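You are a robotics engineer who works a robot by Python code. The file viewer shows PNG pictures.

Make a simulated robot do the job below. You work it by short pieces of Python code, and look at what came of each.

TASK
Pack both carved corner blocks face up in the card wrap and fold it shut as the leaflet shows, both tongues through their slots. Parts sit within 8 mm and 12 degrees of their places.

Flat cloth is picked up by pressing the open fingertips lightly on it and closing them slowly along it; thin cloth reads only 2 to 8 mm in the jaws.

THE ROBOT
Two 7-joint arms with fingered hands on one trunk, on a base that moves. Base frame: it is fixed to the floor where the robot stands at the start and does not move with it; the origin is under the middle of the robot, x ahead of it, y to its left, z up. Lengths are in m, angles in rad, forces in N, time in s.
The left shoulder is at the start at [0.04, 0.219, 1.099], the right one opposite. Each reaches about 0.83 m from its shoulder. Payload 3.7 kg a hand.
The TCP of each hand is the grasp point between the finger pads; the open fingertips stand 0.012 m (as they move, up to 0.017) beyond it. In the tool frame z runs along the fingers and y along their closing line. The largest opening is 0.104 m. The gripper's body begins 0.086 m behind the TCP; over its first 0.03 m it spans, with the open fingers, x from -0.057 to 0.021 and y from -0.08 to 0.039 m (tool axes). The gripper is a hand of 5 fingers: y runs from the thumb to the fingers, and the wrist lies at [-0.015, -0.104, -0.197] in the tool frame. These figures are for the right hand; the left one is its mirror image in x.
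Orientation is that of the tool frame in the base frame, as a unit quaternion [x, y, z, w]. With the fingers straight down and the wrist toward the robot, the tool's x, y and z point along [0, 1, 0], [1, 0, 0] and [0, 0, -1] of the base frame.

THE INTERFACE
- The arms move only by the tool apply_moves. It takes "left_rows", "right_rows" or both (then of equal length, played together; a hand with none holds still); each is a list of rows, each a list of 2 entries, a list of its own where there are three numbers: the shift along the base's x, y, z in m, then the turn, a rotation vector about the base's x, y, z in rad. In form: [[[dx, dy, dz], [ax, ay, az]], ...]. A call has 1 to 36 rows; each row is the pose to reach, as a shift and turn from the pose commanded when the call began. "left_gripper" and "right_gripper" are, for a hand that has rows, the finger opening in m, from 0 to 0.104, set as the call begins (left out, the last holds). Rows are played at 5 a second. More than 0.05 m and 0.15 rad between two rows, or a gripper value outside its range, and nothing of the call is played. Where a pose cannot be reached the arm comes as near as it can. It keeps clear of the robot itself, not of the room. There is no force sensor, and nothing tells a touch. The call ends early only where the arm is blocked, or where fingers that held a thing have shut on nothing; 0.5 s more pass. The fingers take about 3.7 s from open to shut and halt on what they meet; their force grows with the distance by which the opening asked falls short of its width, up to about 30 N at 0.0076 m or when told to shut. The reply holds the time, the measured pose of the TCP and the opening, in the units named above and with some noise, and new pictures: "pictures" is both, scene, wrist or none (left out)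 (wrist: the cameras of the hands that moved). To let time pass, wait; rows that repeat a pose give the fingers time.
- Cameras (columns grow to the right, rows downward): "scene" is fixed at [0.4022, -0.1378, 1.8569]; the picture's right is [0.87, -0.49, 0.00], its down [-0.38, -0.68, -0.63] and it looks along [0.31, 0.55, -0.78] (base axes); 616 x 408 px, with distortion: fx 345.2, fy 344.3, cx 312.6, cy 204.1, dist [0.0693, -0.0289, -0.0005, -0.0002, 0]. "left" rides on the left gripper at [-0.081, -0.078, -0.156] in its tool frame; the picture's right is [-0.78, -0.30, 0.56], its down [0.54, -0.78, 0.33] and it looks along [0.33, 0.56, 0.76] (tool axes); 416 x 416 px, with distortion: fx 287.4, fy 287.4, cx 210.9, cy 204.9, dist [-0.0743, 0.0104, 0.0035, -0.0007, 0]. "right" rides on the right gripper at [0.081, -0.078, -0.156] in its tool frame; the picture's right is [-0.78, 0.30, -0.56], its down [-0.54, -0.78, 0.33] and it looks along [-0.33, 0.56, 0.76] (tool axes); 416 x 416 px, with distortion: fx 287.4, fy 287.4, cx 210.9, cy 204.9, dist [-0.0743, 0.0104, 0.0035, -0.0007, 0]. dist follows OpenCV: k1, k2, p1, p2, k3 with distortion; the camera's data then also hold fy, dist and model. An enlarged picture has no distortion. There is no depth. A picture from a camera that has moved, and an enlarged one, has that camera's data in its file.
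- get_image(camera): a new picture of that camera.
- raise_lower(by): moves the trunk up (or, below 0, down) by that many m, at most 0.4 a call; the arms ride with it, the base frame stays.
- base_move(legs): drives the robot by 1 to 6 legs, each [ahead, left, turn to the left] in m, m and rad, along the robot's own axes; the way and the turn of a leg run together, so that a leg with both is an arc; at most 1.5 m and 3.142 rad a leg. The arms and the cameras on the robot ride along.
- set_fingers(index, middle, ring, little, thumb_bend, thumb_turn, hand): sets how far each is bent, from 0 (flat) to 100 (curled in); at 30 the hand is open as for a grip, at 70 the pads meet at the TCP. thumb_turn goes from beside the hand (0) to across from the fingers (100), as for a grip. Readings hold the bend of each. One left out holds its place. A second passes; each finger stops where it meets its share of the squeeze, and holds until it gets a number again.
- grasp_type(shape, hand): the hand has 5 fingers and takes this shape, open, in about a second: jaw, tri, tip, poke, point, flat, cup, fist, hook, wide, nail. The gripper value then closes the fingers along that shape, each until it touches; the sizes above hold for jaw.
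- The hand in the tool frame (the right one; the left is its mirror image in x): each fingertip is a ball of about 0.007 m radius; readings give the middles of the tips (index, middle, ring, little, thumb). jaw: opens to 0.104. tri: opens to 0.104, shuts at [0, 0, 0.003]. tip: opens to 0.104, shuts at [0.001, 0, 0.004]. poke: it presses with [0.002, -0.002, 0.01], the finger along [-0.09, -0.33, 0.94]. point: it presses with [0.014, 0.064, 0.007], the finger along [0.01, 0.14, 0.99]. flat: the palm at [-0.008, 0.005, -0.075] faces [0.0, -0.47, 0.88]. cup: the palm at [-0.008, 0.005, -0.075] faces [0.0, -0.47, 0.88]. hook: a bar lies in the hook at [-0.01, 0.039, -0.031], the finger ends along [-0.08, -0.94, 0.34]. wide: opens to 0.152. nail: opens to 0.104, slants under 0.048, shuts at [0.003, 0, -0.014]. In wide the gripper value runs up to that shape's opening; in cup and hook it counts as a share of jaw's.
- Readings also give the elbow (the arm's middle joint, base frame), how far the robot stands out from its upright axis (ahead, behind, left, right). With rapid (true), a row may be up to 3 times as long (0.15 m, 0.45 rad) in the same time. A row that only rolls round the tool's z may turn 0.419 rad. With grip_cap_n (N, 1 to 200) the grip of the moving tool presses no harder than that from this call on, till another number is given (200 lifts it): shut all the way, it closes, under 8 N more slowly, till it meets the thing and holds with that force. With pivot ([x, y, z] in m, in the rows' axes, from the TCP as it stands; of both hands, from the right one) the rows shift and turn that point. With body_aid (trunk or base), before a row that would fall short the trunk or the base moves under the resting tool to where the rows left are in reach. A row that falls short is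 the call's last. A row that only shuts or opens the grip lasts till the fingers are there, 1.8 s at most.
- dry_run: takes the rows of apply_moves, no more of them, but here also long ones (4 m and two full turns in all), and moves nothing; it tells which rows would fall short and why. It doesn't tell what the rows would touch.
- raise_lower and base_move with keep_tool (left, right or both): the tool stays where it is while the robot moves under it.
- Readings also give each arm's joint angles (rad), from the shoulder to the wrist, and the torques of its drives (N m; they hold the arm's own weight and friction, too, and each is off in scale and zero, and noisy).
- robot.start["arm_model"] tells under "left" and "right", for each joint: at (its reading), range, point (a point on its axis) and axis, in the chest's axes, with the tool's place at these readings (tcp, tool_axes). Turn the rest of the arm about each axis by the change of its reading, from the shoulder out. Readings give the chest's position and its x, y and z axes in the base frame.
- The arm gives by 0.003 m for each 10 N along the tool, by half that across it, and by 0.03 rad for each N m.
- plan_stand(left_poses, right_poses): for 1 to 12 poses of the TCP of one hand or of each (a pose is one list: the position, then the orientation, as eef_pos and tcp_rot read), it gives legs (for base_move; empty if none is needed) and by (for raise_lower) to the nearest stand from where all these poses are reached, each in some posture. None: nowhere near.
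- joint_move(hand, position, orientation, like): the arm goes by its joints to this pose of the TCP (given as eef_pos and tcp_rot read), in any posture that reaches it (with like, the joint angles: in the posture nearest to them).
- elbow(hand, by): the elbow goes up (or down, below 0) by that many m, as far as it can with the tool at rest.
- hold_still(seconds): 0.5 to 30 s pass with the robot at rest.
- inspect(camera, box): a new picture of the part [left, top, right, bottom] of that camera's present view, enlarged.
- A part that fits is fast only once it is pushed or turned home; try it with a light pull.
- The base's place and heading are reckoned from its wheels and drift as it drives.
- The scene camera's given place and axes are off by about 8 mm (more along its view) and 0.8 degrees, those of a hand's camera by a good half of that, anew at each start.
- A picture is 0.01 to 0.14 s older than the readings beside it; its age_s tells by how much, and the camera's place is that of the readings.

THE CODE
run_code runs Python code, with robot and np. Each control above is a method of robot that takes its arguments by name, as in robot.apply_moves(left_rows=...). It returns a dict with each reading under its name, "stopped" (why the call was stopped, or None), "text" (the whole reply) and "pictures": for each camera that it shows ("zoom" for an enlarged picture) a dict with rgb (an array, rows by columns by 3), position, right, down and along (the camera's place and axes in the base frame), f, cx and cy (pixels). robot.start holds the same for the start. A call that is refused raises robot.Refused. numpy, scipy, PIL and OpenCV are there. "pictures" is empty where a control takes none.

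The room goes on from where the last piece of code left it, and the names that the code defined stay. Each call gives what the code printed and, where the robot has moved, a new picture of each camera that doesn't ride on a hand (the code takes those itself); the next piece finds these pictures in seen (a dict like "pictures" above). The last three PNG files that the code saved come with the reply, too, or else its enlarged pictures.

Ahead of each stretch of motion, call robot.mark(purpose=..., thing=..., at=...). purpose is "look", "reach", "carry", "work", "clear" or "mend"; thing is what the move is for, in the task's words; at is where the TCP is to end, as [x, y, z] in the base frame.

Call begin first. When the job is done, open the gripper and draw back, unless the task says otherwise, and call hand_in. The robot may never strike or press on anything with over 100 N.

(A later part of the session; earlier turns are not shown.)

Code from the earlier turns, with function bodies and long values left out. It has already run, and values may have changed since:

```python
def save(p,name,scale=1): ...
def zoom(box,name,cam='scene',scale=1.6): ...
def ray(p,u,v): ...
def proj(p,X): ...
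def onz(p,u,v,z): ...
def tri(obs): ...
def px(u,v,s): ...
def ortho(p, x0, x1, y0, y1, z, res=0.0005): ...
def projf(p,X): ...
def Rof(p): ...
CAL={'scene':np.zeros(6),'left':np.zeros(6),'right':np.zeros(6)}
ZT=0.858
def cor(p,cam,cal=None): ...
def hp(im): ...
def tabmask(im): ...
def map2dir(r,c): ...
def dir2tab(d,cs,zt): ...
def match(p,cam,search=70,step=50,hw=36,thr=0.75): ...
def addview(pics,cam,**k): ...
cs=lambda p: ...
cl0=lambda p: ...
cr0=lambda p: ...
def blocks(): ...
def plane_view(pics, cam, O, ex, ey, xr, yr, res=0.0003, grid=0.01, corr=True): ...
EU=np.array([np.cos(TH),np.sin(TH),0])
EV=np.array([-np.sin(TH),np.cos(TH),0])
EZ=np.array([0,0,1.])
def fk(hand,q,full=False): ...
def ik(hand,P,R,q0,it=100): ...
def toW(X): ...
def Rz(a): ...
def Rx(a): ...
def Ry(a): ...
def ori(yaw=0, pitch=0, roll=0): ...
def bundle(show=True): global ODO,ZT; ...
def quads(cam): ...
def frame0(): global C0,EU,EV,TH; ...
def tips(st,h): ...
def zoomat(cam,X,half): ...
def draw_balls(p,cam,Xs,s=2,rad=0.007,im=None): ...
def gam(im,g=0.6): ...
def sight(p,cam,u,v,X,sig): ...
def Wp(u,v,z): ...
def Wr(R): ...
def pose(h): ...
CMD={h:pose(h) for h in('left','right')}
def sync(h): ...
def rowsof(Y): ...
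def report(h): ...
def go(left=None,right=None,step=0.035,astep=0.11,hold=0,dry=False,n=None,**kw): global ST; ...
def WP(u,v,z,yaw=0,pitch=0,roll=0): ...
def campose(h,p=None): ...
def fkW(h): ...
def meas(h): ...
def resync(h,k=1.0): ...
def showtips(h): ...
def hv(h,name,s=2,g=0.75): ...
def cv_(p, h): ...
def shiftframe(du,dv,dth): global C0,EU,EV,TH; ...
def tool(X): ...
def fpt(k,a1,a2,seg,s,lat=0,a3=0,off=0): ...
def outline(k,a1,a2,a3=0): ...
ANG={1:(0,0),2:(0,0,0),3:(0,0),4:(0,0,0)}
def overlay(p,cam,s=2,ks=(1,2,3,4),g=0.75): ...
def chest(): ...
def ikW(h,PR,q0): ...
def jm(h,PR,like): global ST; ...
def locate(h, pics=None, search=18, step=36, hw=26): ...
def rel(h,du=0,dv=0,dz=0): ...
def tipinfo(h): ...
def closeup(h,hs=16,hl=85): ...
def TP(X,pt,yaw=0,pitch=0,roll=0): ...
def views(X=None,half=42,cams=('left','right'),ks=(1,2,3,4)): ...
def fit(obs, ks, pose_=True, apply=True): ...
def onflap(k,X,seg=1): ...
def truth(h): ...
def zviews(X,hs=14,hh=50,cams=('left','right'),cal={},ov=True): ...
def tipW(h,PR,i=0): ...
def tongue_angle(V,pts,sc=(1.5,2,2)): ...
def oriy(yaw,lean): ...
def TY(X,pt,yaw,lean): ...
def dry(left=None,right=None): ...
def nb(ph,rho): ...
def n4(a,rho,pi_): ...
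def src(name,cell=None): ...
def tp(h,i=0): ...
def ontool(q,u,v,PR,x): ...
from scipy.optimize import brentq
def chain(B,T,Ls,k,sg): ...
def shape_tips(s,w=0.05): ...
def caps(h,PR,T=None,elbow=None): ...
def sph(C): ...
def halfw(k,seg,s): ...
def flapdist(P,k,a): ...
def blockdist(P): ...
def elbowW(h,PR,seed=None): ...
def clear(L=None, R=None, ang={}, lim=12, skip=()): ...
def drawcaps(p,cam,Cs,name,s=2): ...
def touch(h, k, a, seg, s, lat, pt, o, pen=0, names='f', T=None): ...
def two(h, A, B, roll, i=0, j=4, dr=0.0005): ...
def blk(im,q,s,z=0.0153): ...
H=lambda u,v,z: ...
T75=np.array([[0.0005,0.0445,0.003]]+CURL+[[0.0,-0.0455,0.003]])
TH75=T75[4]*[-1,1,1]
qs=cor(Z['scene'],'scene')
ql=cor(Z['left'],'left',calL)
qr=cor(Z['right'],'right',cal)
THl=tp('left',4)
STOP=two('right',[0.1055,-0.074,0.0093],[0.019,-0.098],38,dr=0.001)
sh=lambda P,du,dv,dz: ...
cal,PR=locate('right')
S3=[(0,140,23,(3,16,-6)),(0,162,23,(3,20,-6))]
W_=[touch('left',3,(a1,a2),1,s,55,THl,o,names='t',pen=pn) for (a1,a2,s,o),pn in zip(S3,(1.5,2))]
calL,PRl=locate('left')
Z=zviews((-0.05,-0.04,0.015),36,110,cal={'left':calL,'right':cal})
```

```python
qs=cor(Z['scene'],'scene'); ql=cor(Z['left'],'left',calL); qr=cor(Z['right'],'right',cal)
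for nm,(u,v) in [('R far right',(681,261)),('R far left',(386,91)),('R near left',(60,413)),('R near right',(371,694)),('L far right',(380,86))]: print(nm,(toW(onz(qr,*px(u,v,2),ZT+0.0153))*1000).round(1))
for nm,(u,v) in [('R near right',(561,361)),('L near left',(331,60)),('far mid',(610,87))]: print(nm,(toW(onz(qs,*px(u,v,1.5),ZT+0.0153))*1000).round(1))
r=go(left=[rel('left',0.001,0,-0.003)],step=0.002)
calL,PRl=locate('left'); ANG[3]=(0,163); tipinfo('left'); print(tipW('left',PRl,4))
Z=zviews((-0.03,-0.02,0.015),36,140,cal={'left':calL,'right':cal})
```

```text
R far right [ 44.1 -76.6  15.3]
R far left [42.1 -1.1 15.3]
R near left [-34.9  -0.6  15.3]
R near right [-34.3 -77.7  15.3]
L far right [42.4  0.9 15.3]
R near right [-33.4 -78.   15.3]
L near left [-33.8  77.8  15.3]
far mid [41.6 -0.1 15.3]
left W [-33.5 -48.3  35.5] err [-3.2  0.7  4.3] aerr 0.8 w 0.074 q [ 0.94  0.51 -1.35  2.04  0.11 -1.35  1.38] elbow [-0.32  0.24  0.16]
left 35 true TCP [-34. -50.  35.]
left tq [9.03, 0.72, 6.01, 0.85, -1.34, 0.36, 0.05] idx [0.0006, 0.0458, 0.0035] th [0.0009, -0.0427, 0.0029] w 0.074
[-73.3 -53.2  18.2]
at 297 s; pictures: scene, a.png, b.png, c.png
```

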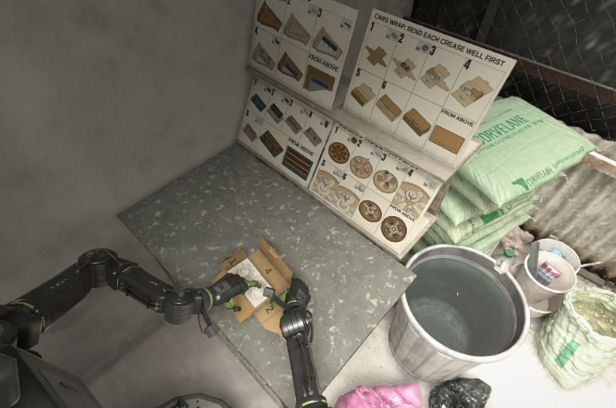

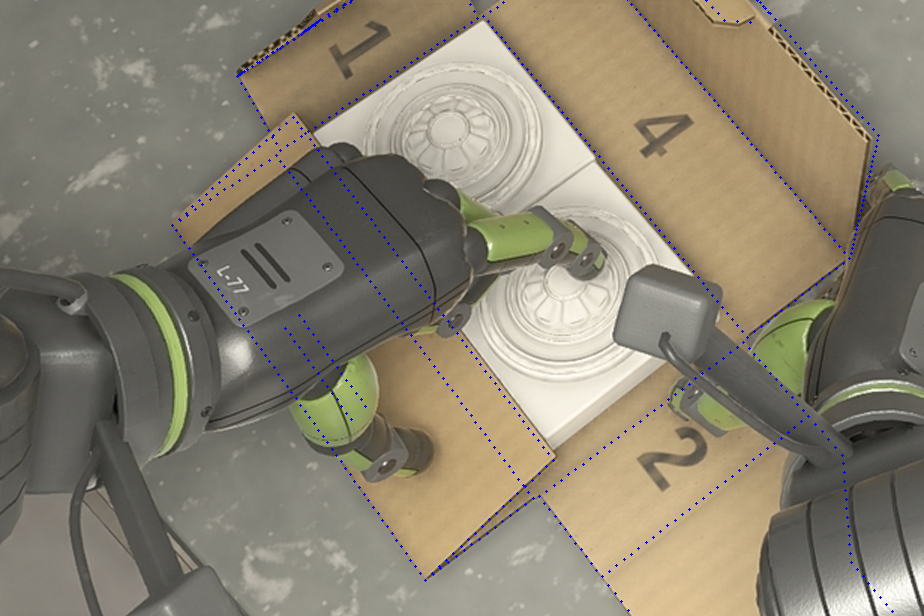

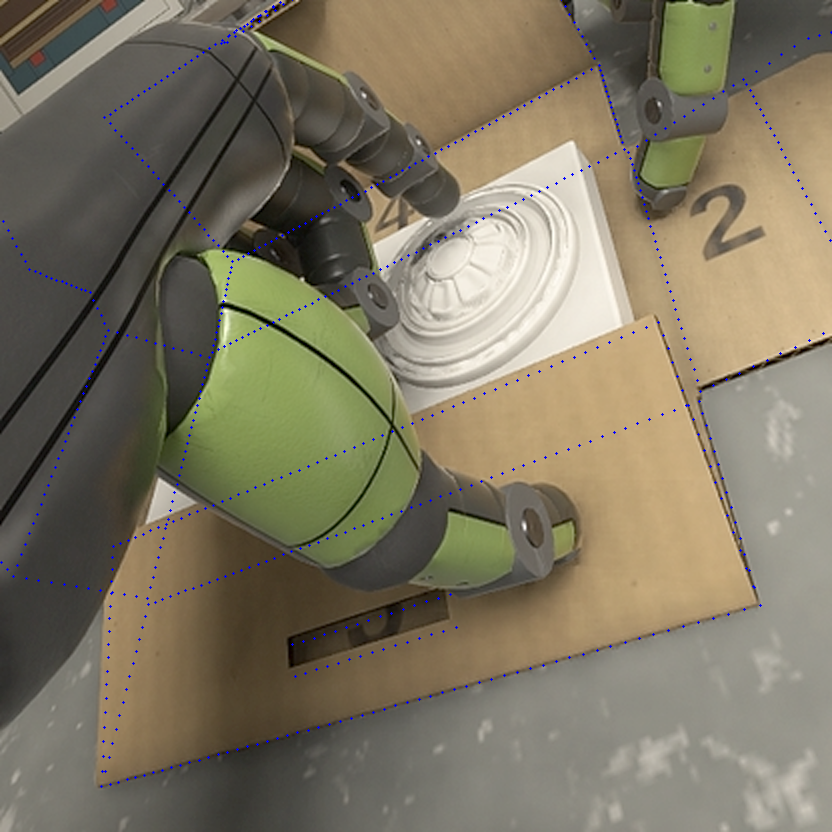

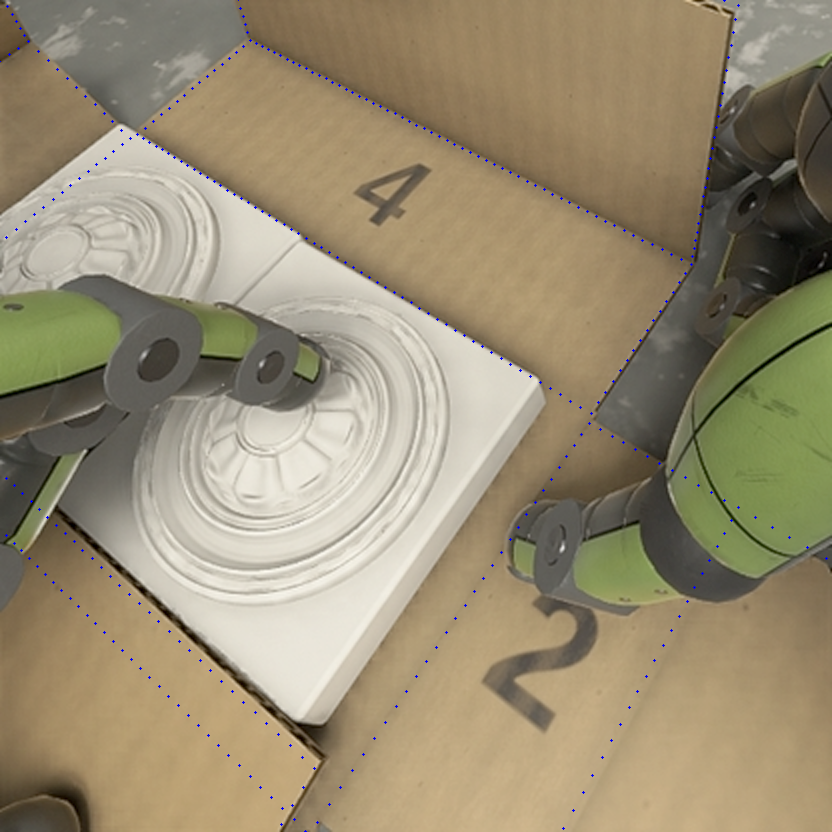

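```python
THl=TH75.copy()
L=[TP([-0.083,-0.053,0.030],THl,3,18,-6),TP([-0.105,-0.052,0.040],THl,3,16,-6),TP([-0.128,-0.045,0.058],THl,3,16,-6),TP([-0.140,0.0,0.095],THl,3,16,-12),TP([-0.125,0.090,0.100],THl,3,18,-20),TP([-0.060,0.125,0.090],THl,0,20,-22)]
for P,a in zip(L,(130,92,82,82,82,82)): clear((P,T75),None,{3:(0,a)},lim=12)
Rr=[sh(STOP,0.006,-0.006,0.008),sh(STOP,0.005,-0.040,0.035),WP(0.02,-0.105,0.060,6,0,28)]
for P in Rr: clear(None,(P,T75),{3:(0,82)},lim=12)
robot.mark(purpose='clear',thing='flap 3',at=list(L[2][0]))
r=go(left=L[:3],step=0.016)
robot.mark(purpose='reach',thing='carved corner blocks',at=list(Wp(0.004,-0.039,0.014)))
r=go(left=L[3:],right=Rr,step=0.03)
ST=robot.grasp_type(shape='tip',hand='right')
calL,PRl=locate('left'); cal,PR=locate('right'); ANG[3]=(0,82); tipinfo('right')
Z=zviews((-0.0,-0.0,0.02),50,190,cal={'left':calL,'right':cal})
```

```text
L-F3: t2 2
L-F3: t2 4




R-table: f02 10,t2 10 | R-F2: t2 5 | R-F4: f00 11,f01 8,f02 4,f10 11


left W [-84.7 -37.4  74.8] err [-0.1  3.7  1.5] aerr 0.2 w 0.0739 q [ 0.98  0.58 -1.31  2.26  0.24 -1.52  1.37] elbow [-0.32  0.26  0.17]
left W [-18.  134.7 109.8] err [-0.2  2.9  2.8] aerr 0.4 w 0.0739 q [ 0.98  1.09 -1.12  1.98  0.76 -0.67  1.09] elbow [-0.44  0.35  0.24]
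right W [  20.9 -105.3   60.6] err [ 0.9 -0.2  0.6] aerr 0.2 w 0.0768 q [ 1.28  0.7  -1.5   1.88  0.72 -0.97  1.64] elbow [-0.15 -0.51  0.25]
left 261 true TCP [-18.4 133.5 108. ]
right 421 true TCP [  19.2 -105.7   60. ]
right tq [14.41, 0.02, 7.64, 1.05, -0.68, 0.44, -0.02] idx [-0.0002, 0.0559, 0.0029] th [0.0001, -0.0588, 0.0019] w 0.096
at 307 s; pictures: scene, a.png, b.png, c.png
```

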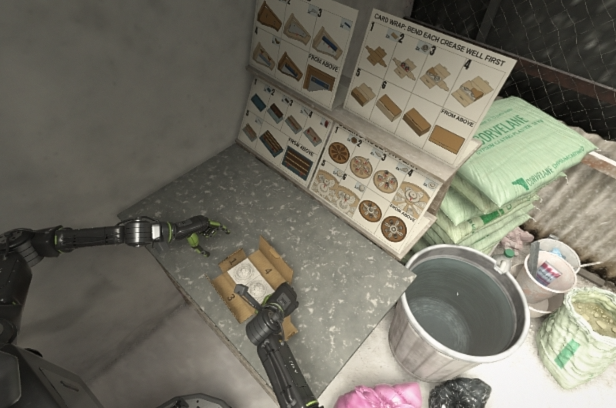

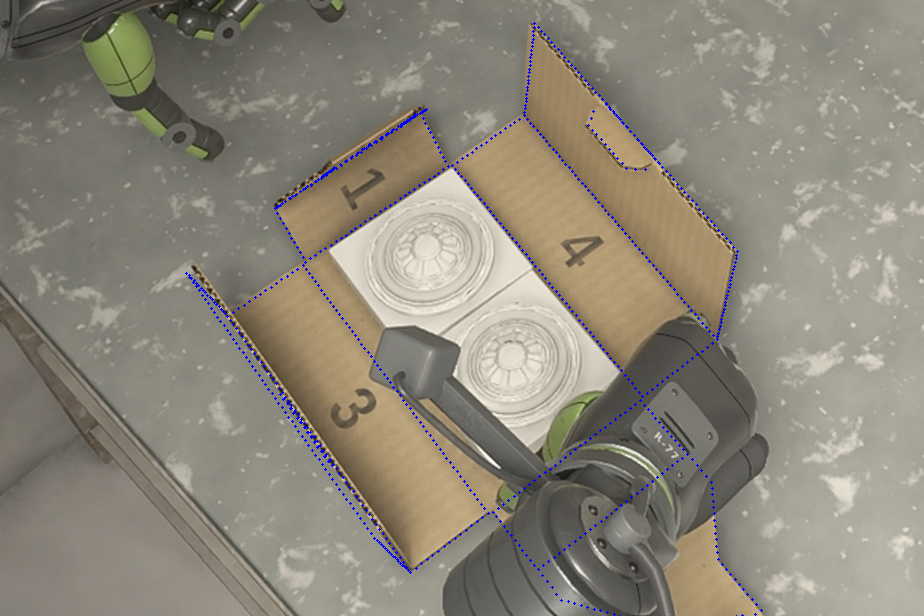

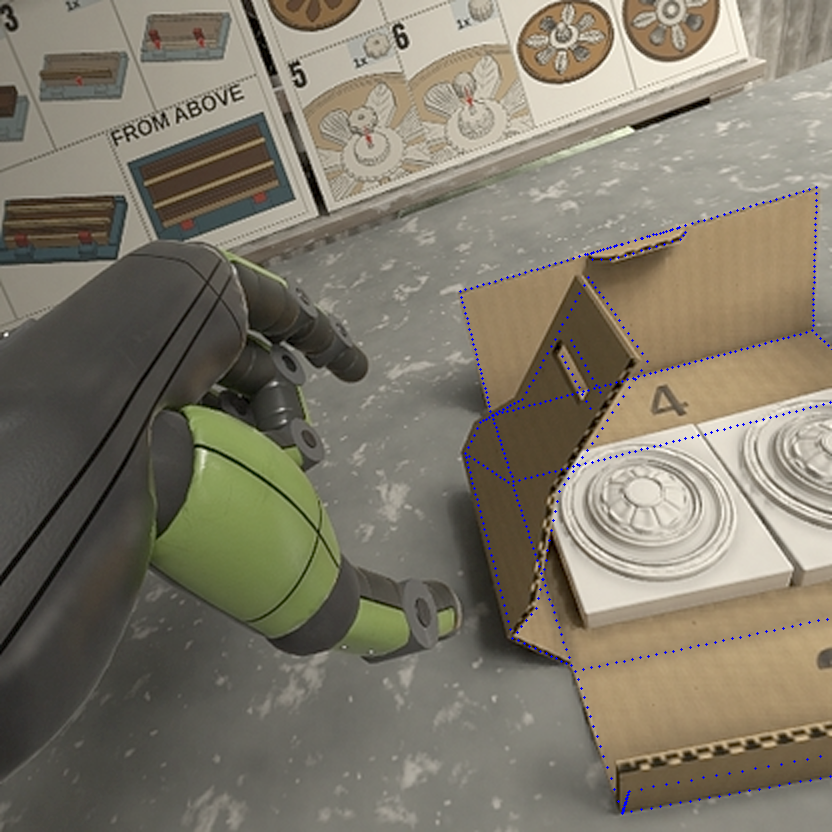

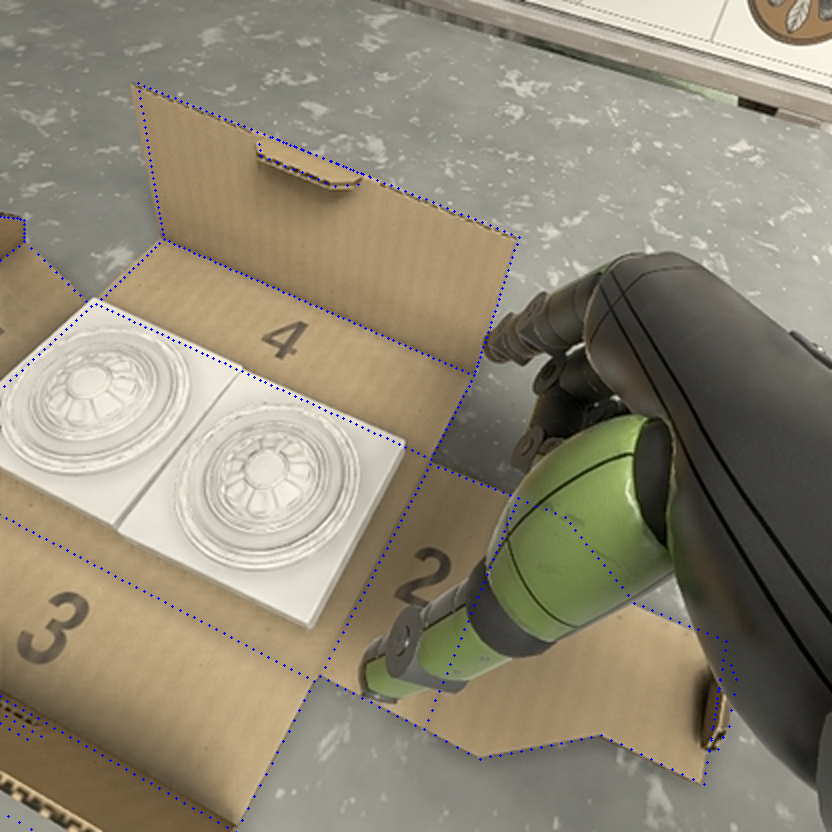

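```python
qs=cor(Z['scene'],'scene'); ql=cor(Z['left'],'left',calL); qr=cor(Z['right'],'right',cal)
ANG[2]=(6,0,90)
x=fit([(qs,1.5,194,267,3,1,59.4,-88.4,0),(qs,1.5,410,571,3,1,0,88.4,0),(ql,2,617,767,3,1,59.4,-88.4,0),(ql,2,620,814,3,1,0,-88.4,-1.1),(qr,2,518,241,4,1,77.2,-88.4,0),(qr,2,133,85,4,1,77.2,88.4,0),(qr,2,474,376,4,1,1,-88.4,1.1),(qr,2,162,239,4,1,1,88.4,1.1),(qr,2,237,826,3,1,1,88.4,1.1),
(qr,2,703,784,2,1,88,-23.2,1.1),(qr,2,479,758,2,1,20.5,-45.4,1.1),(qr,2,601,736,2,1,55,-23.2,1.1),(qr,2,724,643,2,1,88,23.2,1.1),(ql,2,582,278,1,1,111,-23.2,0),(ql,2,636,361,1,1,111,23.2,0),(ql,2,510,637,1,1,0,45.4,0),(ql,2,463,456,1,1,0,-45.4,0),(qs,1.5,420,108,1,1,111,-23.2,0)],[1,2,3,4])
for nm,(u,v) in [('R far right',(405,440)),('far mid',(242,371)),('near mid',(115,522)),('R near right',(309,622)),('L far left',(95,297))]: print(nm,(toW(onz(qr,*px(u,v,2),ZT+0.0153))*1000).round(1))
for nm,(u,v) in [('L near left',(588,613)),('near mid',(793,571)),('far mid',(696,425))]: print(nm,(toW(onz(ql,*px(u,v,2),ZT+0.0153))*1000).round(1))
BP=np.array([0,-0.001,0.0036])
Rr=[TP([0.008,-0.04,0.055],BP,2,0,20),TP([0.0045,0.030,0.040],BP,0,0,15),TP([0.0045,0.039,0.0125],BP,0,0,15)]
for P in Rr: clear((PRl,None),(P,None),lim=12)
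```

```text
shift [ 0.57 -0.02 -0.25] {1: [58.4, 62.2], 2: [8.4, -0.8, 90.0], 3: [-0.4, 86.4], 4: [2.4, 77.0, 90.3]} res mm [0.5 0.1 0.6 0.3 0.5 0.6 0.6 1.3 0.4 0.7 0.2 0.3 0.8 0.3 0.5 0.7 1.7 3. ]
frame [0.4707 0.3745 0.8385] 8.903386267180835
R far right [ 43.9 -76.7  15.3]
far mid [40.9  0.6 15.3]
near mid [-33.9   1.4  15.3]
R near right [-33.5 -79.   15.3]
L far left [43.2 79.4 15.3]
L near left [-34.4  77.5  15.3]
near mid [-35.1   1.4  15.3]
far mid [42.1 -0.3 15.3]
hands cam/cam 98
hands cam/cam 41
R-table: f02 6,t2 6 | R-block: f11 9,f12 10,t2 6 | R-F3: t2 4 | R-F4: f02 3 | hands t0/cam 44
at 307 s; pictures: none, as the robot has not moved
```

```python
r=go(right=Rr,step=0.03)
cal,PR=truth('right'); print(tipW('right',PR,0),tipW('right',PR,4))
r=go(right=[TP([0.003,0.0394,0.0125],BP,0,0,15)],hold=4,right_gripper=0.068,grip_cap_n=4)
cal,PR=locate('right'); print(tipW('right',PR,0),tipW('right',PR,4)); tipinfo('right')
p=zoomat('left',Wp(0,0.02,0.01),95); k=CAL['left']; CAL['left']=calL; im=overlay(p,'left',2); CAL['left']=k; save(blk(im,cor(p,'left',calL),2),'b.png')
```

```text
right W [ 5.6 37.5 17.4] err [ 0.2 -0.6  1.4] aerr 0.5 w 0.0966 q [ 1.31  0.1  -1.6   1.43  0.65 -1.28  1.77] elbow [-0.12 -0.32  0.24]
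right 266 true TCP [ 5.6 39.3 15.7]
[63.2 39.7 12.5] [-53.5  38.7  15.6]
right W [ 4.6 37.6 16.5] err [ 0.7 -0.7  0.5] aerr 0.4 w 0.0762 q [ 1.3   0.1  -1.6   1.44  0.64 -1.28  1.78] elbow [-0.12 -0.32  0.24]
right 269 true TCP [ 3.9 38.5 15.6]
[47.4 40.  11. ] [-40.9  38.3  13.4]
right tq [16.84, -2.32, 7.35, 0.9, -0.79, 0.12, -0.03] idx [0.0003, 0.0436, 0.0043] th [-0.0007, -0.0447, 0.0026] w 0.0762
at 314 s; pictures: scene, b.png
```

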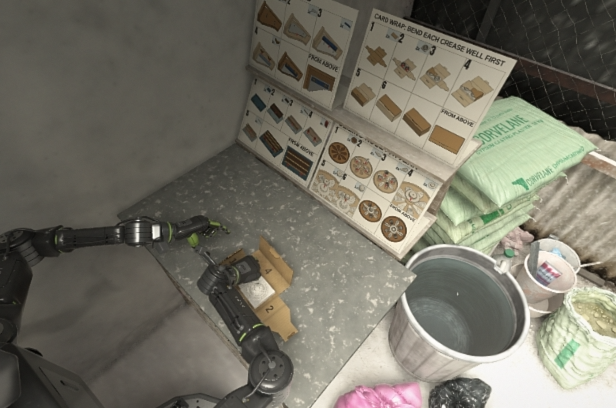

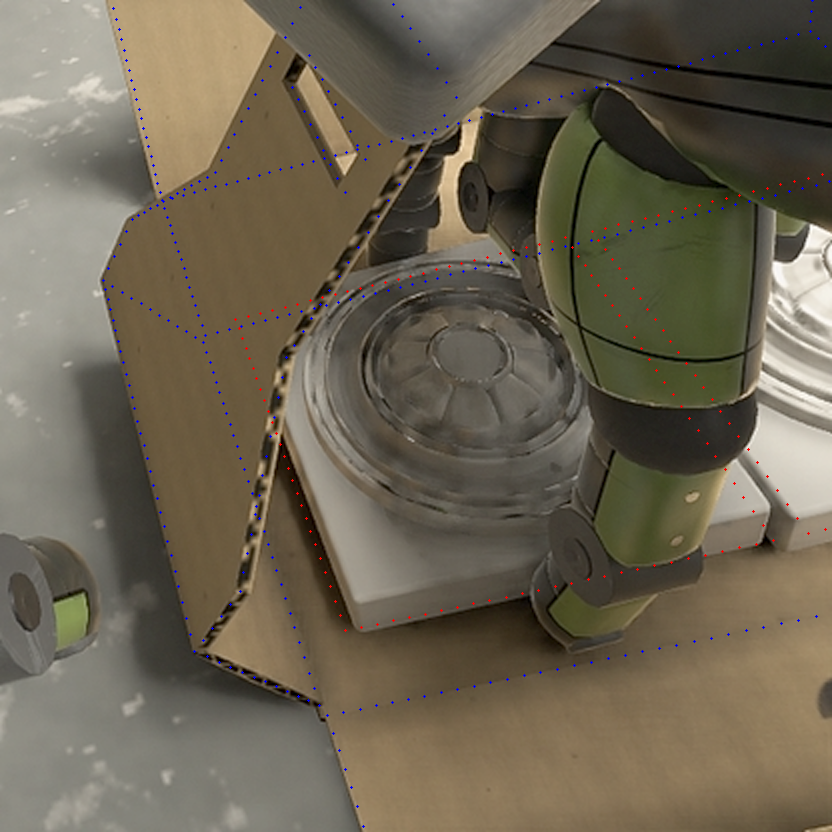

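```python
robot.mark(purpose='carry',thing='left corner block',at=list(Wp(0,0.042,0.015)))
r=go(right=[rel('right',-0.002,0.002,0.0015),rel('right',-0.0042,0.0035,0)],step=0.003)
r=go(right=[CMD['right']],hold=2,right_gripper=0.094)
robot.mark(purpose='reach',thing='right corner block',at=list(Wp(0.004,-0.039,0.015)))
r=go(right=[TP([0.001,0.036,0.038],BP,0,0,15),TP([0.003,-0.030,0.036],BP,0,0,15),TP([0.0035,-0.0385,0.0122],BP,0,0,15)],step=0.028)
cal,PR=truth('right'); print(tipW('right',PR,0),tipW('right',PR,4))
p=zoomat('left',Wp(0,0.0,0.01),105); k=CAL['left']; CAL['left']=calL; im=overlay(p,'left',2); CAL['left']=k; save(blk(im,cor(p,'left',calL),2),'b.png')
```

```text
right W [-0.6 42.  17.4] err [-0.4 -0.   1.4] aerr 0.4 w 0.0761 q [ 1.3   0.09 -1.6   1.44  0.64 -1.3   1.78] elbow [-0.12 -0.32  0.23]
right W [-0.7 42.  17.8] err [-0.5 -0.   1.8] aerr 0.3 w 0.0956 q [ 1.3   0.09 -1.6   1.44  0.64 -1.3   1.78] elbow [-0.12 -0.32  0.23]
right W [  5.2 -40.9  17.2] err [ 0.9 -1.4  1.5] aerr 0.3 w 0.0955 q [ 1.29  0.35 -1.6   1.7   0.62 -1.29  1.78] elbow [-0.12 -0.4   0.24]
right 210 true TCP [  4.  -41.4  15.6]
[ 57.6 -39.8  12.1] [-50.9 -40.7  13.8]
at 318 s; pictures: scene, b.png
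```

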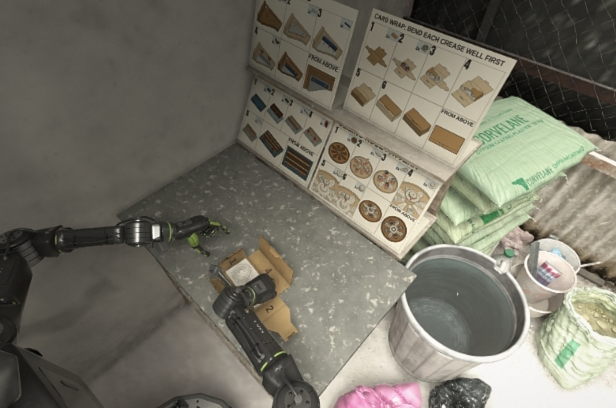

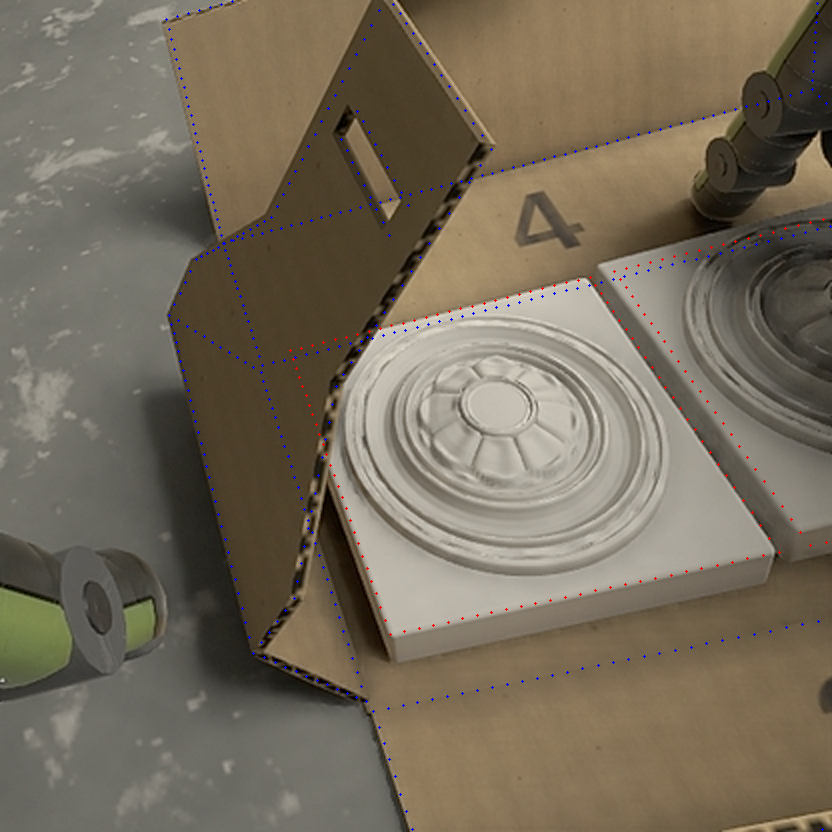

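```python
r=go(right=[CMD['right']],hold=4,right_gripper=0.068,grip_cap_n=4)
robot.mark(purpose='carry',thing='right corner block',at=list(Wp(0,-0.042,0.015)))
r=go(right=[rel('right',-0.002,-0.002,0.001),rel('right',-0.0042,-0.0036,0)],step=0.003)
r=go(right=[CMD['right']],hold=2,right_gripper=0.094)
T41=shape_tips('tip',0.044); T57=shape_tips('tip',0.057)
PN=lambda k,a1,a2,s,o:TP(fpt(k,a1,a2,1,s),BP,*o)
print('flap 2')
for a1,a2,ro in[(8.4,-0.8,5),(30,30,10),(30,70,18),(15,110,28),(2,135,32),(0,151,32)]:
    print(a1,a2,end=' '); clear(None,(PN(2,a1,a2,67,(0,0,ro)),T41),{2:(a1,a2,90)},lim=6)
print('flap 1')
S1=[(59,63,27,(0,20,-15)),(64,85,26,(0,20,-12)),(58,112,24,(0,20,-12)),(33,135,23,(0,20,-14)),(14,148,23,(0,20,-16)),(4,153,23,(0,20,-18))]
W1=[touch('left',1,(a1,a2),1,s,8,THl,o,names='t') for a1,a2,s,o in S1]
for (a1,a2,s,o),P in zip(S1,W1):
    X=np.array([fpt(1,a1,a2,1,s_,0,0,-1.15) for s_ in range(30,112,2)])
    print(a1,a2,tipW('left',P,4),'dome %.1f'%(blockdist(X).min()*1000),end=' '); clear((P,None),None,{1:(a1,a2)},lim=8)
```

```text
right W [  5.2 -40.6  16.8] err [0.7 0.8 0.8] aerr 0.4 w 0.0744 q [ 1.29  0.35 -1.6   1.69  0.62 -1.29  1.78] elbow [-0.12 -0.4   0.24]
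right W [  0.1 -43.4  16.8] err [-0.3  1.5  0.8] aerr 0.3 w 0.074 q [ 1.28  0.36 -1.6   1.72  0.61 -1.3   1.79] elbow [-0.12 -0.4   0.24]
right W [  0.3 -43.6  17. ] err [-0.1  1.3  1. ] aerr 0.3 w 0.0954 q [ 1.29  0.36 -1.6   1.72  0.61 -1.3   1.79] elbow [-0.12 -0.4   0.24]
flap 2
8.4 -0.8 R-F2: f02 -1,t2 -3
30 30 R-F2: f02 -1,f11 4,f12 6,t2 -3
30 70 R-F2: f02 -1,t2 -3
15 110 R-F2: f02 -1,t2 -3
2 135 R-F2: f02 -1,t2 -3
0 151 R-F2: f02 -1,t2 -3
flap 1
59 63 [ -7.9 102.   61.7] dome 42.6 L-F1: t2 0
64 85 [-7.9 88.3 56.4] dome 31.0 L-F1: t2 -0
58 112 [-7.9 87.6 46.4] dome 14.3 L-F1: t2 -0
33 135 [ -7.9 100.7  35.5] dome 7.2 L-F1: t2 -0
14 148 [ -7.9 107.2  26.1] dome 4.4 L-F1: t2 -0
4 153 [ -7.9 109.6  21.2] dome 5.0 L-F1: t2 0
at 322 s; pictures: scene
```

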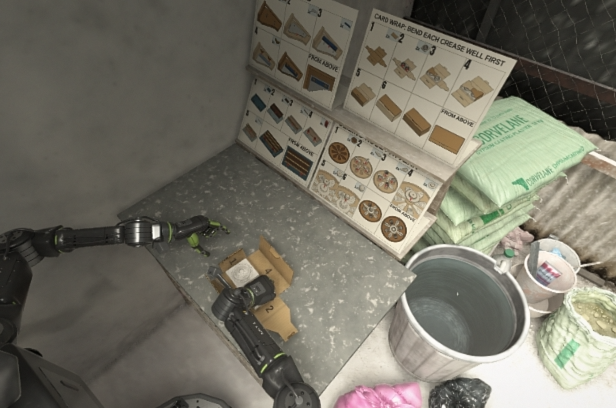

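```python
G2=PN(2,8.4,-0.8,67,(0,0,6))
robot.mark(purpose='reach',thing='flaps 1 and 2',at=list(W1[0][0]))
r=go(right=[TP([0,-0.050,0.045],BP,0,0,14),TP([0,-0.13,0.055],BP,0,0,10),sh(G2,0,0,0.020)],left=[TP([-0.030,0.120,0.075],THl,0,20,-18),sh(W1[0],0,0.006,0.003)],step=0.03)
robot.mark(purpose='work',thing='outer crease of flap 1',at=list(W1[-1][0]))
r=go(left=W1[:3],right=[sh(G2,0,0,0.012)],right_gripper=0.058,step=0.008)
calL,PRl=locate('left'); cal,PR=locate('right'); ANG[1]=(58,112); print(onflap(1,PRl[0]+PRl[1]@tp('left',4)))
Z=zviews((-0.0,0.02,0.02),50,170,cal={'left':calL,'right':cal},cams=('left',))
p=robot.get_image(camera='right')['pictures']['right']; k=CAL['right']; CAL['right']=cal; im=overlay(p,'right',2); CAL['right']=k; save(blk(im,cor(p,'right',cal),2),'c.png'); Z['right']=p
```

```text
left W [ 32.5 113.1  83.1] err [-1.3  0.7  1.5] aerr 0.4 w 0.0739 q [ 1.02  0.88 -1.15  1.81  0.63 -0.75  1.04] elbow [-0.38  0.32  0.21]
right W [   0.7 -197.5   39.5] err [-0.1 -1.3 -0.1] aerr 0.5 w 0.0954 q [ 1.38  0.75 -1.63  2.02  0.71 -1.35  1.63] elbow [-0.15 -0.52  0.27]
left W [32.2 94.8 69. ] err [-2.1  3.6  5.5] aerr 0.3 w 0.074 q [ 1.    0.82 -1.16  1.82  0.53 -0.82  1.07] elbow [-0.37  0.31  0.2 ]
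right W [   0.5 -195.2   30.6] err [-0.6  0.9 -1. ] aerr 0.4 w 0.0526 q [ 1.36  0.75 -1.64  2.    0.69 -1.34  1.64] elbow [-0.15 -0.52  0.27]
left 189 true TCP [32.3 92.7 67. ]
right 210 true TCP [   0.1 -196.3   30.4]
[ 22.8   9.4 -13. ]
at 326 s; pictures: scene, a.png, b.png, c.png
```

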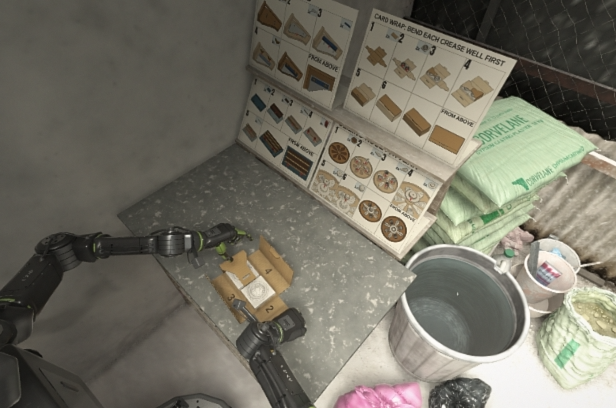

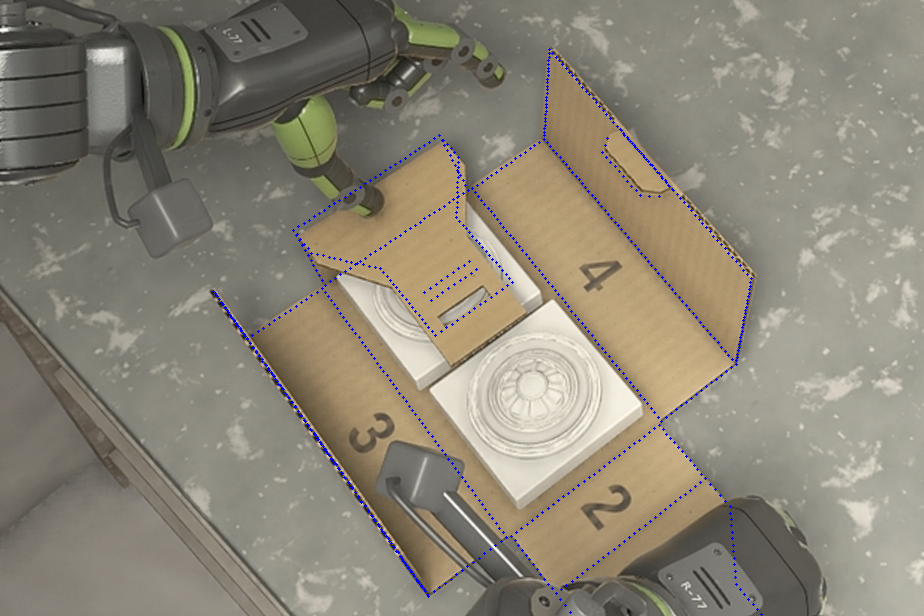

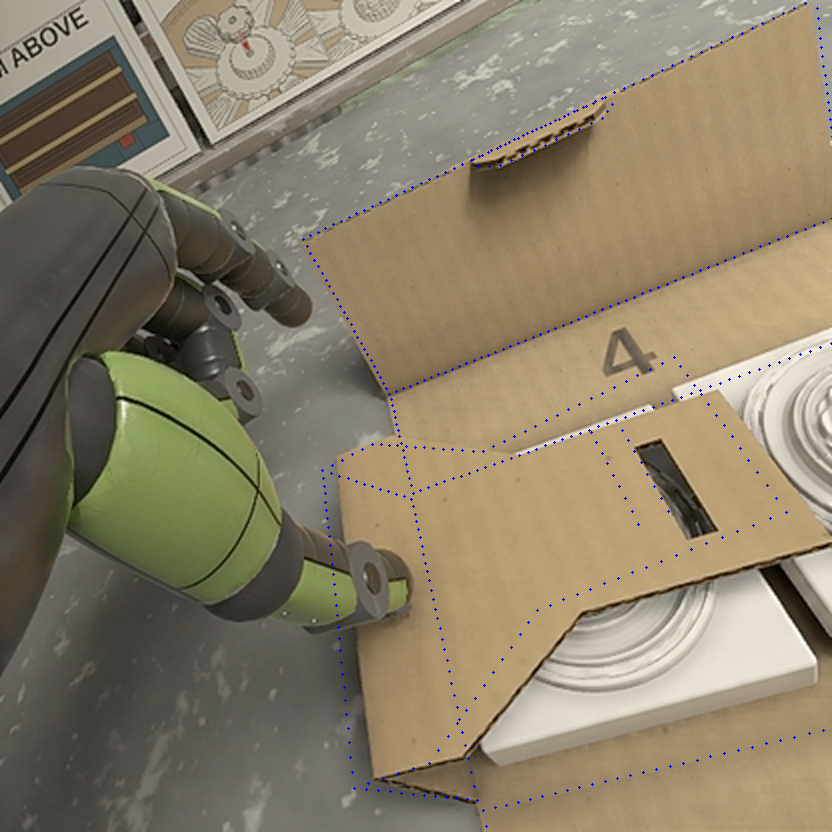

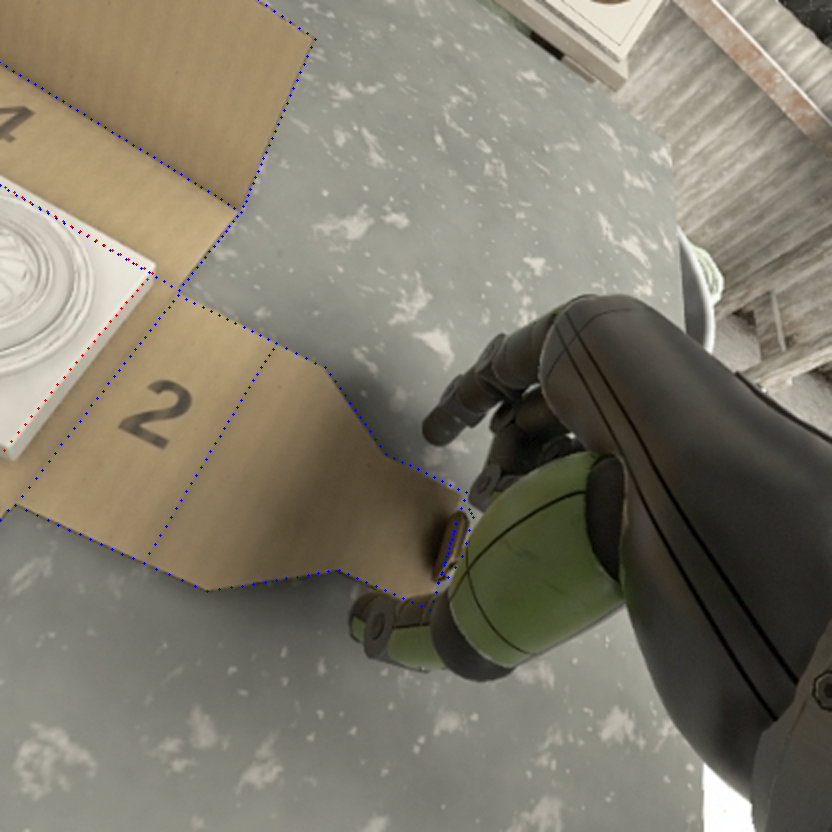

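```python
qs=cor(Z['scene'],'scene'); ql=cor(Z['left'],'left',calL)
ANG[1]=(66,116)
x=fit([(qs,1.5,450,365,1,1,111,23.2,-1.1),(qs,1.5,527,313,1,1,111,-23.2,-1.1),(ql,2,719,392,1,1,111,-23.2,-1.1),(ql,2,374,778,1,1,0,45.4,-1.1),(ql,2,337,460,1,1,0,-45.4,-1.1),(ql,2,579,612,1,1,55,23.2,-1.1),(ql,2,807,3,4,1,77.2,-88.4,0),(ql,2,303,240,4,1,77.2,88.4,0),(qs,1.5,428,594,3,1,0,88.4,0)],[1],pose_=False)
for nm,(u,v) in [('slot far outer',(636,445)),('slot far inner',(661,438)),('slot near outer',(688,539)),('slot near inner',(717,532))]:
    o,d=ray(ql,*px(u,v,2)); t=brentq(lambda t:onflap(1,o+d*t)[2]+1.15,0.05,0.4); print(nm,onflap(1,o+d*t))
print(onflap(1,PRl[0]+PRl[1]@tp('left',4)),tipW('left',PRl,4),tipW('left',CMD['left'],4)); tipinfo('left')
S1=[(52,124,15,(0,20,-12)),(33,137,16,(0,20,-13)),(15,148,17,(0,20,-14)),(4,154,18,(0,20,-15))]
W1=[touch('left',1,(a1,a2),1,s,9,THl,o,names='t',pen=1.5) for a1,a2,s,o in S1]
print([tipW('left',P,4) for P in W1])
r=go(left=W1,step=0.007)
calL,PRl=locate('left'); ANG[1]=(6,150); print(tipW('left',PRl,4)); tipinfo('left')
Z=zviews((-0.0,0.07,0.02),40,130,cal={'left':calL,'right':cal},cams=('left',))
```

```text
shift [-0.  0.  0.] {1: [70.3, 112.6]} res mm [0.5 0.5 0.8 0.6 1.6 0.3 2.7 0.5 0.8]
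slot far outer [ 85.5 -15.   -1.1]
slot far inner [ 92.1 -14.7  -1.1]
slot near outer [85.2 13.5 -1.1]
slot near inner [91.7 13.8 -1.1]
[ 12.2   9.4 -13.9] [-9.4 89.2 50.1] [-7.9 87.6 46.4]
left tq [8.5, 2.09, 5.21, 1.58, -0.19, 0.22, -0.07] idx [0.0006, 0.0458, 0.0035] th [0.0003, -0.0451, 0.0022] w 0.074
[array([-8.9, 98.6, 39.6]), array([ -8.9, 106.9,  32. ]), array([ -8.9, 112. ,  23.2]), array([ -8.9, 113.4,  17.6])]
left W [ 32.5 119.9  37.6] err [-0.6  2.2  3. ] aerr 0.2 w 0.0783 q [ 0.93  0.87 -1.16  1.74  0.55 -0.66  1.04] elbow [-0.39  0.32  0.2 ]
left 168 true TCP [ 31.3 119.3  36.3]
[ -9.5 112.5  18. ]
left tq [8.12, 2.98, 5.9, 2.43, -0.11, 0.71, 0.02] idx [0.0006, 0.0458, 0.0035] th [-0.0016, -0.045, 0.0044] w 0.0783
at 328 s; pictures: scene, a.png, b.png
```

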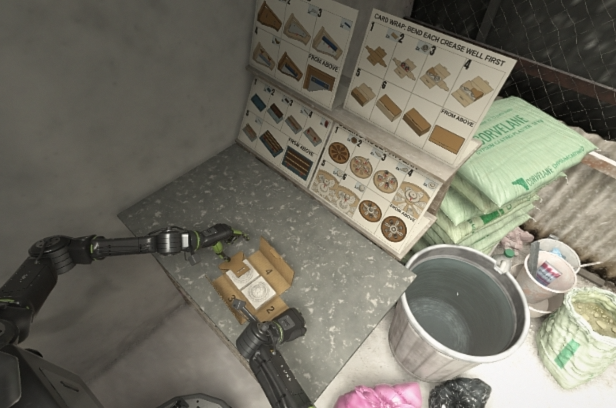

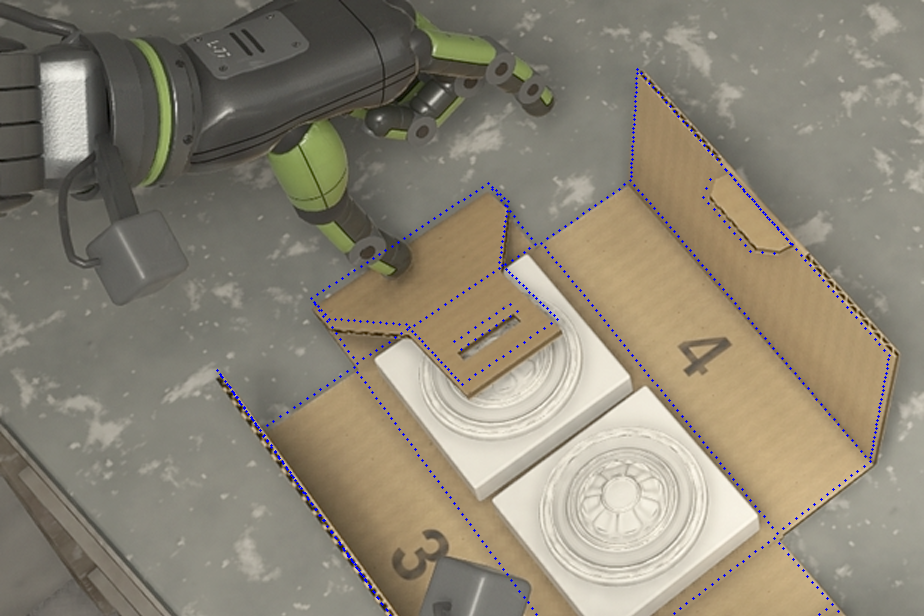

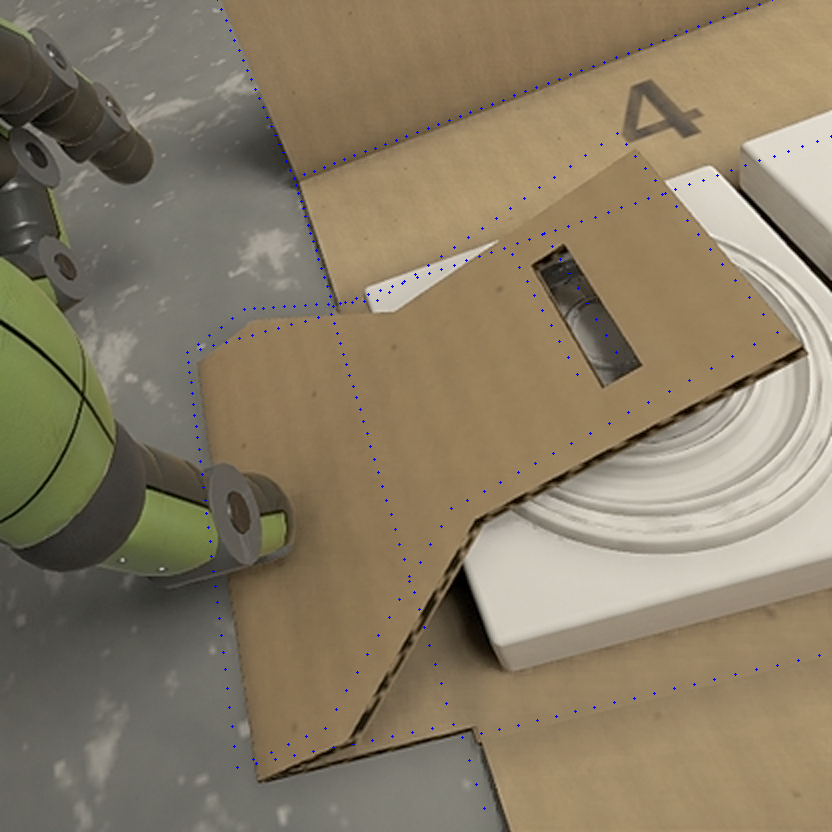

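```python
qs=cor(Z['scene'],'scene'); ql=cor(Z['left'],'left',calL)
x=fit([(qs,1.5,469,396,1,1,111,23.2,-1.1),(qs,1.5,561,331,1,1,111,-23.2,-1.1),(ql,2,636,150,1,1,111,-23.2,-1.1),(ql,2,806,346,1,1,111,23.2,-1.1),(ql,2,257,780,1,1,0,45.4,0),(ql,2,197,363,1,1,0,-45.4,-1.1),(ql,2,301,181,4,1,1,88.4,1.1),(qs,1.5,875,464,4,1,1,-88.4,1.1),(qs,1.5,900,353,4,1,77.2,-88.4,0),(qs,1.5,221,375,3,1,59.4,-88.4,0)],[1])
truth('right')
G2=PN(2,8.4,-0.8,66,(0,0,6))
robot.mark(purpose='reach',thing='flap 2',at=list(G2[0]))
r=go(right=[G2],step=0.005)
cal,PR=locate('right'); print(onflap(2,PR[0]+PR[1]@tp('right',0)),onflap(2,PR[0]+PR[1]@tp('right',4))); tipinfo('right')
Z=zviews((0,-0.19,0.015),22,80,cal={'left':calL,'right':cal},cams=('right',))
```

```text
shift [ 0.53 -2.79  0.82] {1: [-0.2, 157.7]} res mm [0.2 1.2 0.2 0.5 1.1 0.5 1.4 1.4 2.6 1.4]
frame [0.4716 0.3718 0.8385] 9.722311171124623
right 200 true TCP [  -3.1 -193.3   30.5]
right W [   1.4 -194.5   20.7] err [0.2 0.8 1.3] aerr 0.2 w 0.0589 q [ 1.34  0.75 -1.64  1.98  0.67 -1.3   1.62] elbow [-0.16 -0.51  0.27]
right 185 true TCP [   1.  -194.5   19.5]
[65.3 36.7 -0.9] [ 65.6 -35.8   1. ]
right tq [13.14, -0.41, 7.29, 1.02, -0.91, -0.05, 0.02] idx [-0.0002, 0.0358, 0.0043] th [-0.0001, -0.0367, 0.003] w 0.0589
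at 329 s; pictures: scene, a.png, b.png
```

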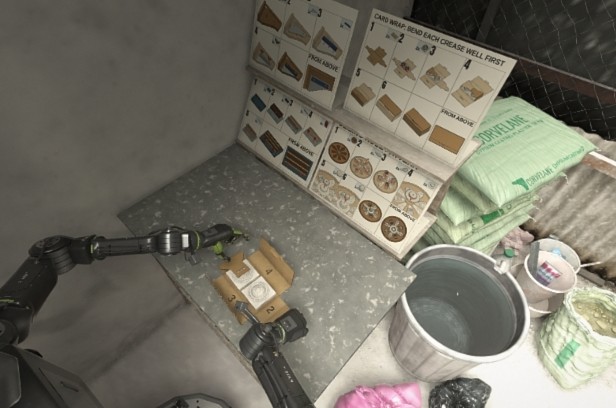

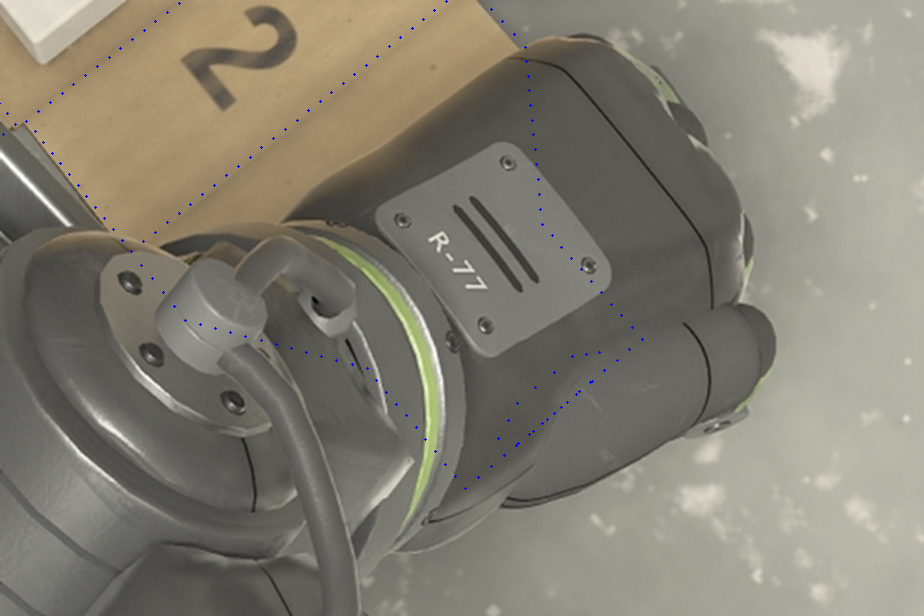

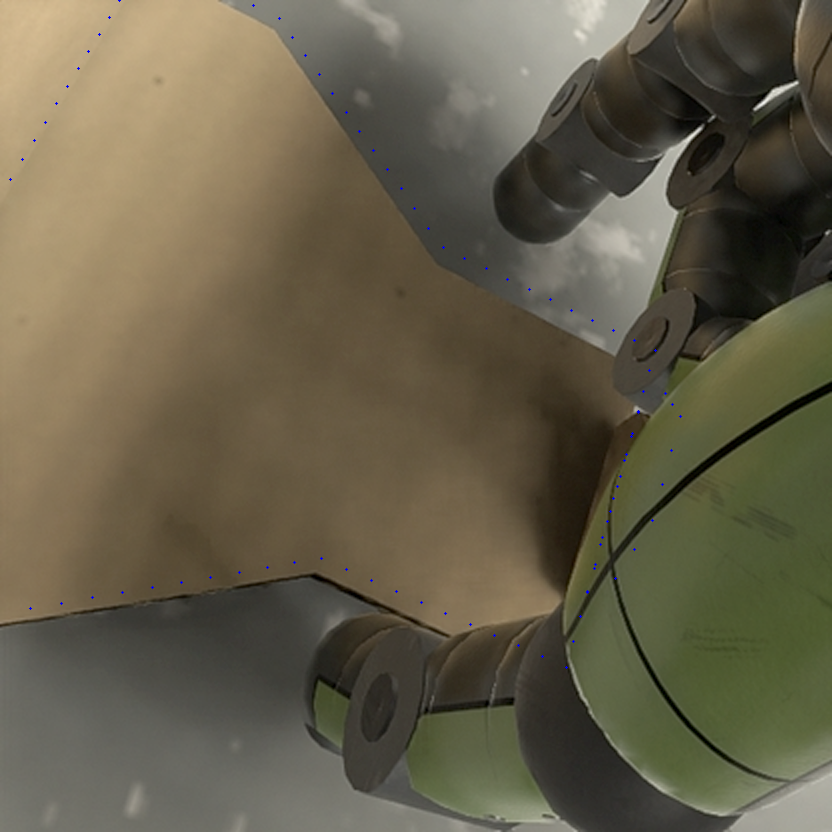

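```python
qr=cor(Z['right'],'right',cal)
x=fit([(qr,2,313,574,2,1,55,-23.2,1.1),(qr,2,436,263,2,1,55,23.2,1.1),(qr,2,275,28,2,1,20.5,45.4,1.1),(ql,2,257,780,1,1,0,45.4,0),(ql,2,197,363,1,1,0,-45.4,-1.1),(ql,2,301,181,4,1,1,88.4,1.1),(qs,1.5,875,464,4,1,1,-88.4,1.1)],[])
G2=PN(2,8.4,-0.8,66,(0,-0.8,6))
r=go(right=[sh(G2,0,0,-0.001)],hold=4,right_gripper=0.028,grip_cap_n=7)
cal,PR=locate('right'); print(onflap(2,PR[0]+PR[1]@tp('right',0)),onflap(2,PR[0]+PR[1]@tp('right',4))); tipinfo('right')
if 0.036<ST['right_width']<0.047:
    W2=[PN(2,a1,a2,66,(0,-0.8,ro)) for a1,a2,ro in[(20,12,7),(30,32,10),(32,68,17)]]
    robot.mark(purpose='work',thing='outer crease of flap 2',at=list(PN(2,0,151,66,(0,0,32))[0]))
    r=go(right=W2,step=0.012)
    cal,PR=locate('right'); ANG[2]=(32,68,90); print(onflap(2,PR[0]+PR[1]@tp('right',0)),onflap(2,PR[0]+PR[1]@tp('right',4))); tipinfo('right')
Z=zviews((0,-0.10,0.04),44,130,cal={'left':calL,'right':cal})
```

```text
shift [-1.19  0.22 -0.42] {} res mm [0.  0.7 0.2 0.6 0.5 1.  1.9]
frame [0.4704 0.3719 0.8385] 9.298052051935613
right W [   2.3 -195.3   18.9] err [1.2 0.2 0.5] aerr 0.3 w 0.0253 q [ 1.34  0.75 -1.64  1.98  0.68 -1.31  1.63] elbow [-0.15 -0.51  0.26]
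right 199 true TCP [   0.6 -194.9   18.2]
[63.9 18.6 -1.1] [ 65.8 -17.    0.4]
right tq [13.48, -0.7, 6.68, 0.43, -0.77, 0.05, -0.02] idx [0.0016, 0.0181, 0.0035] th [0.0, -0.0175, 0.0024] w 0.0253
at 331 s; pictures: scene, a.png, b.png, c.png
```

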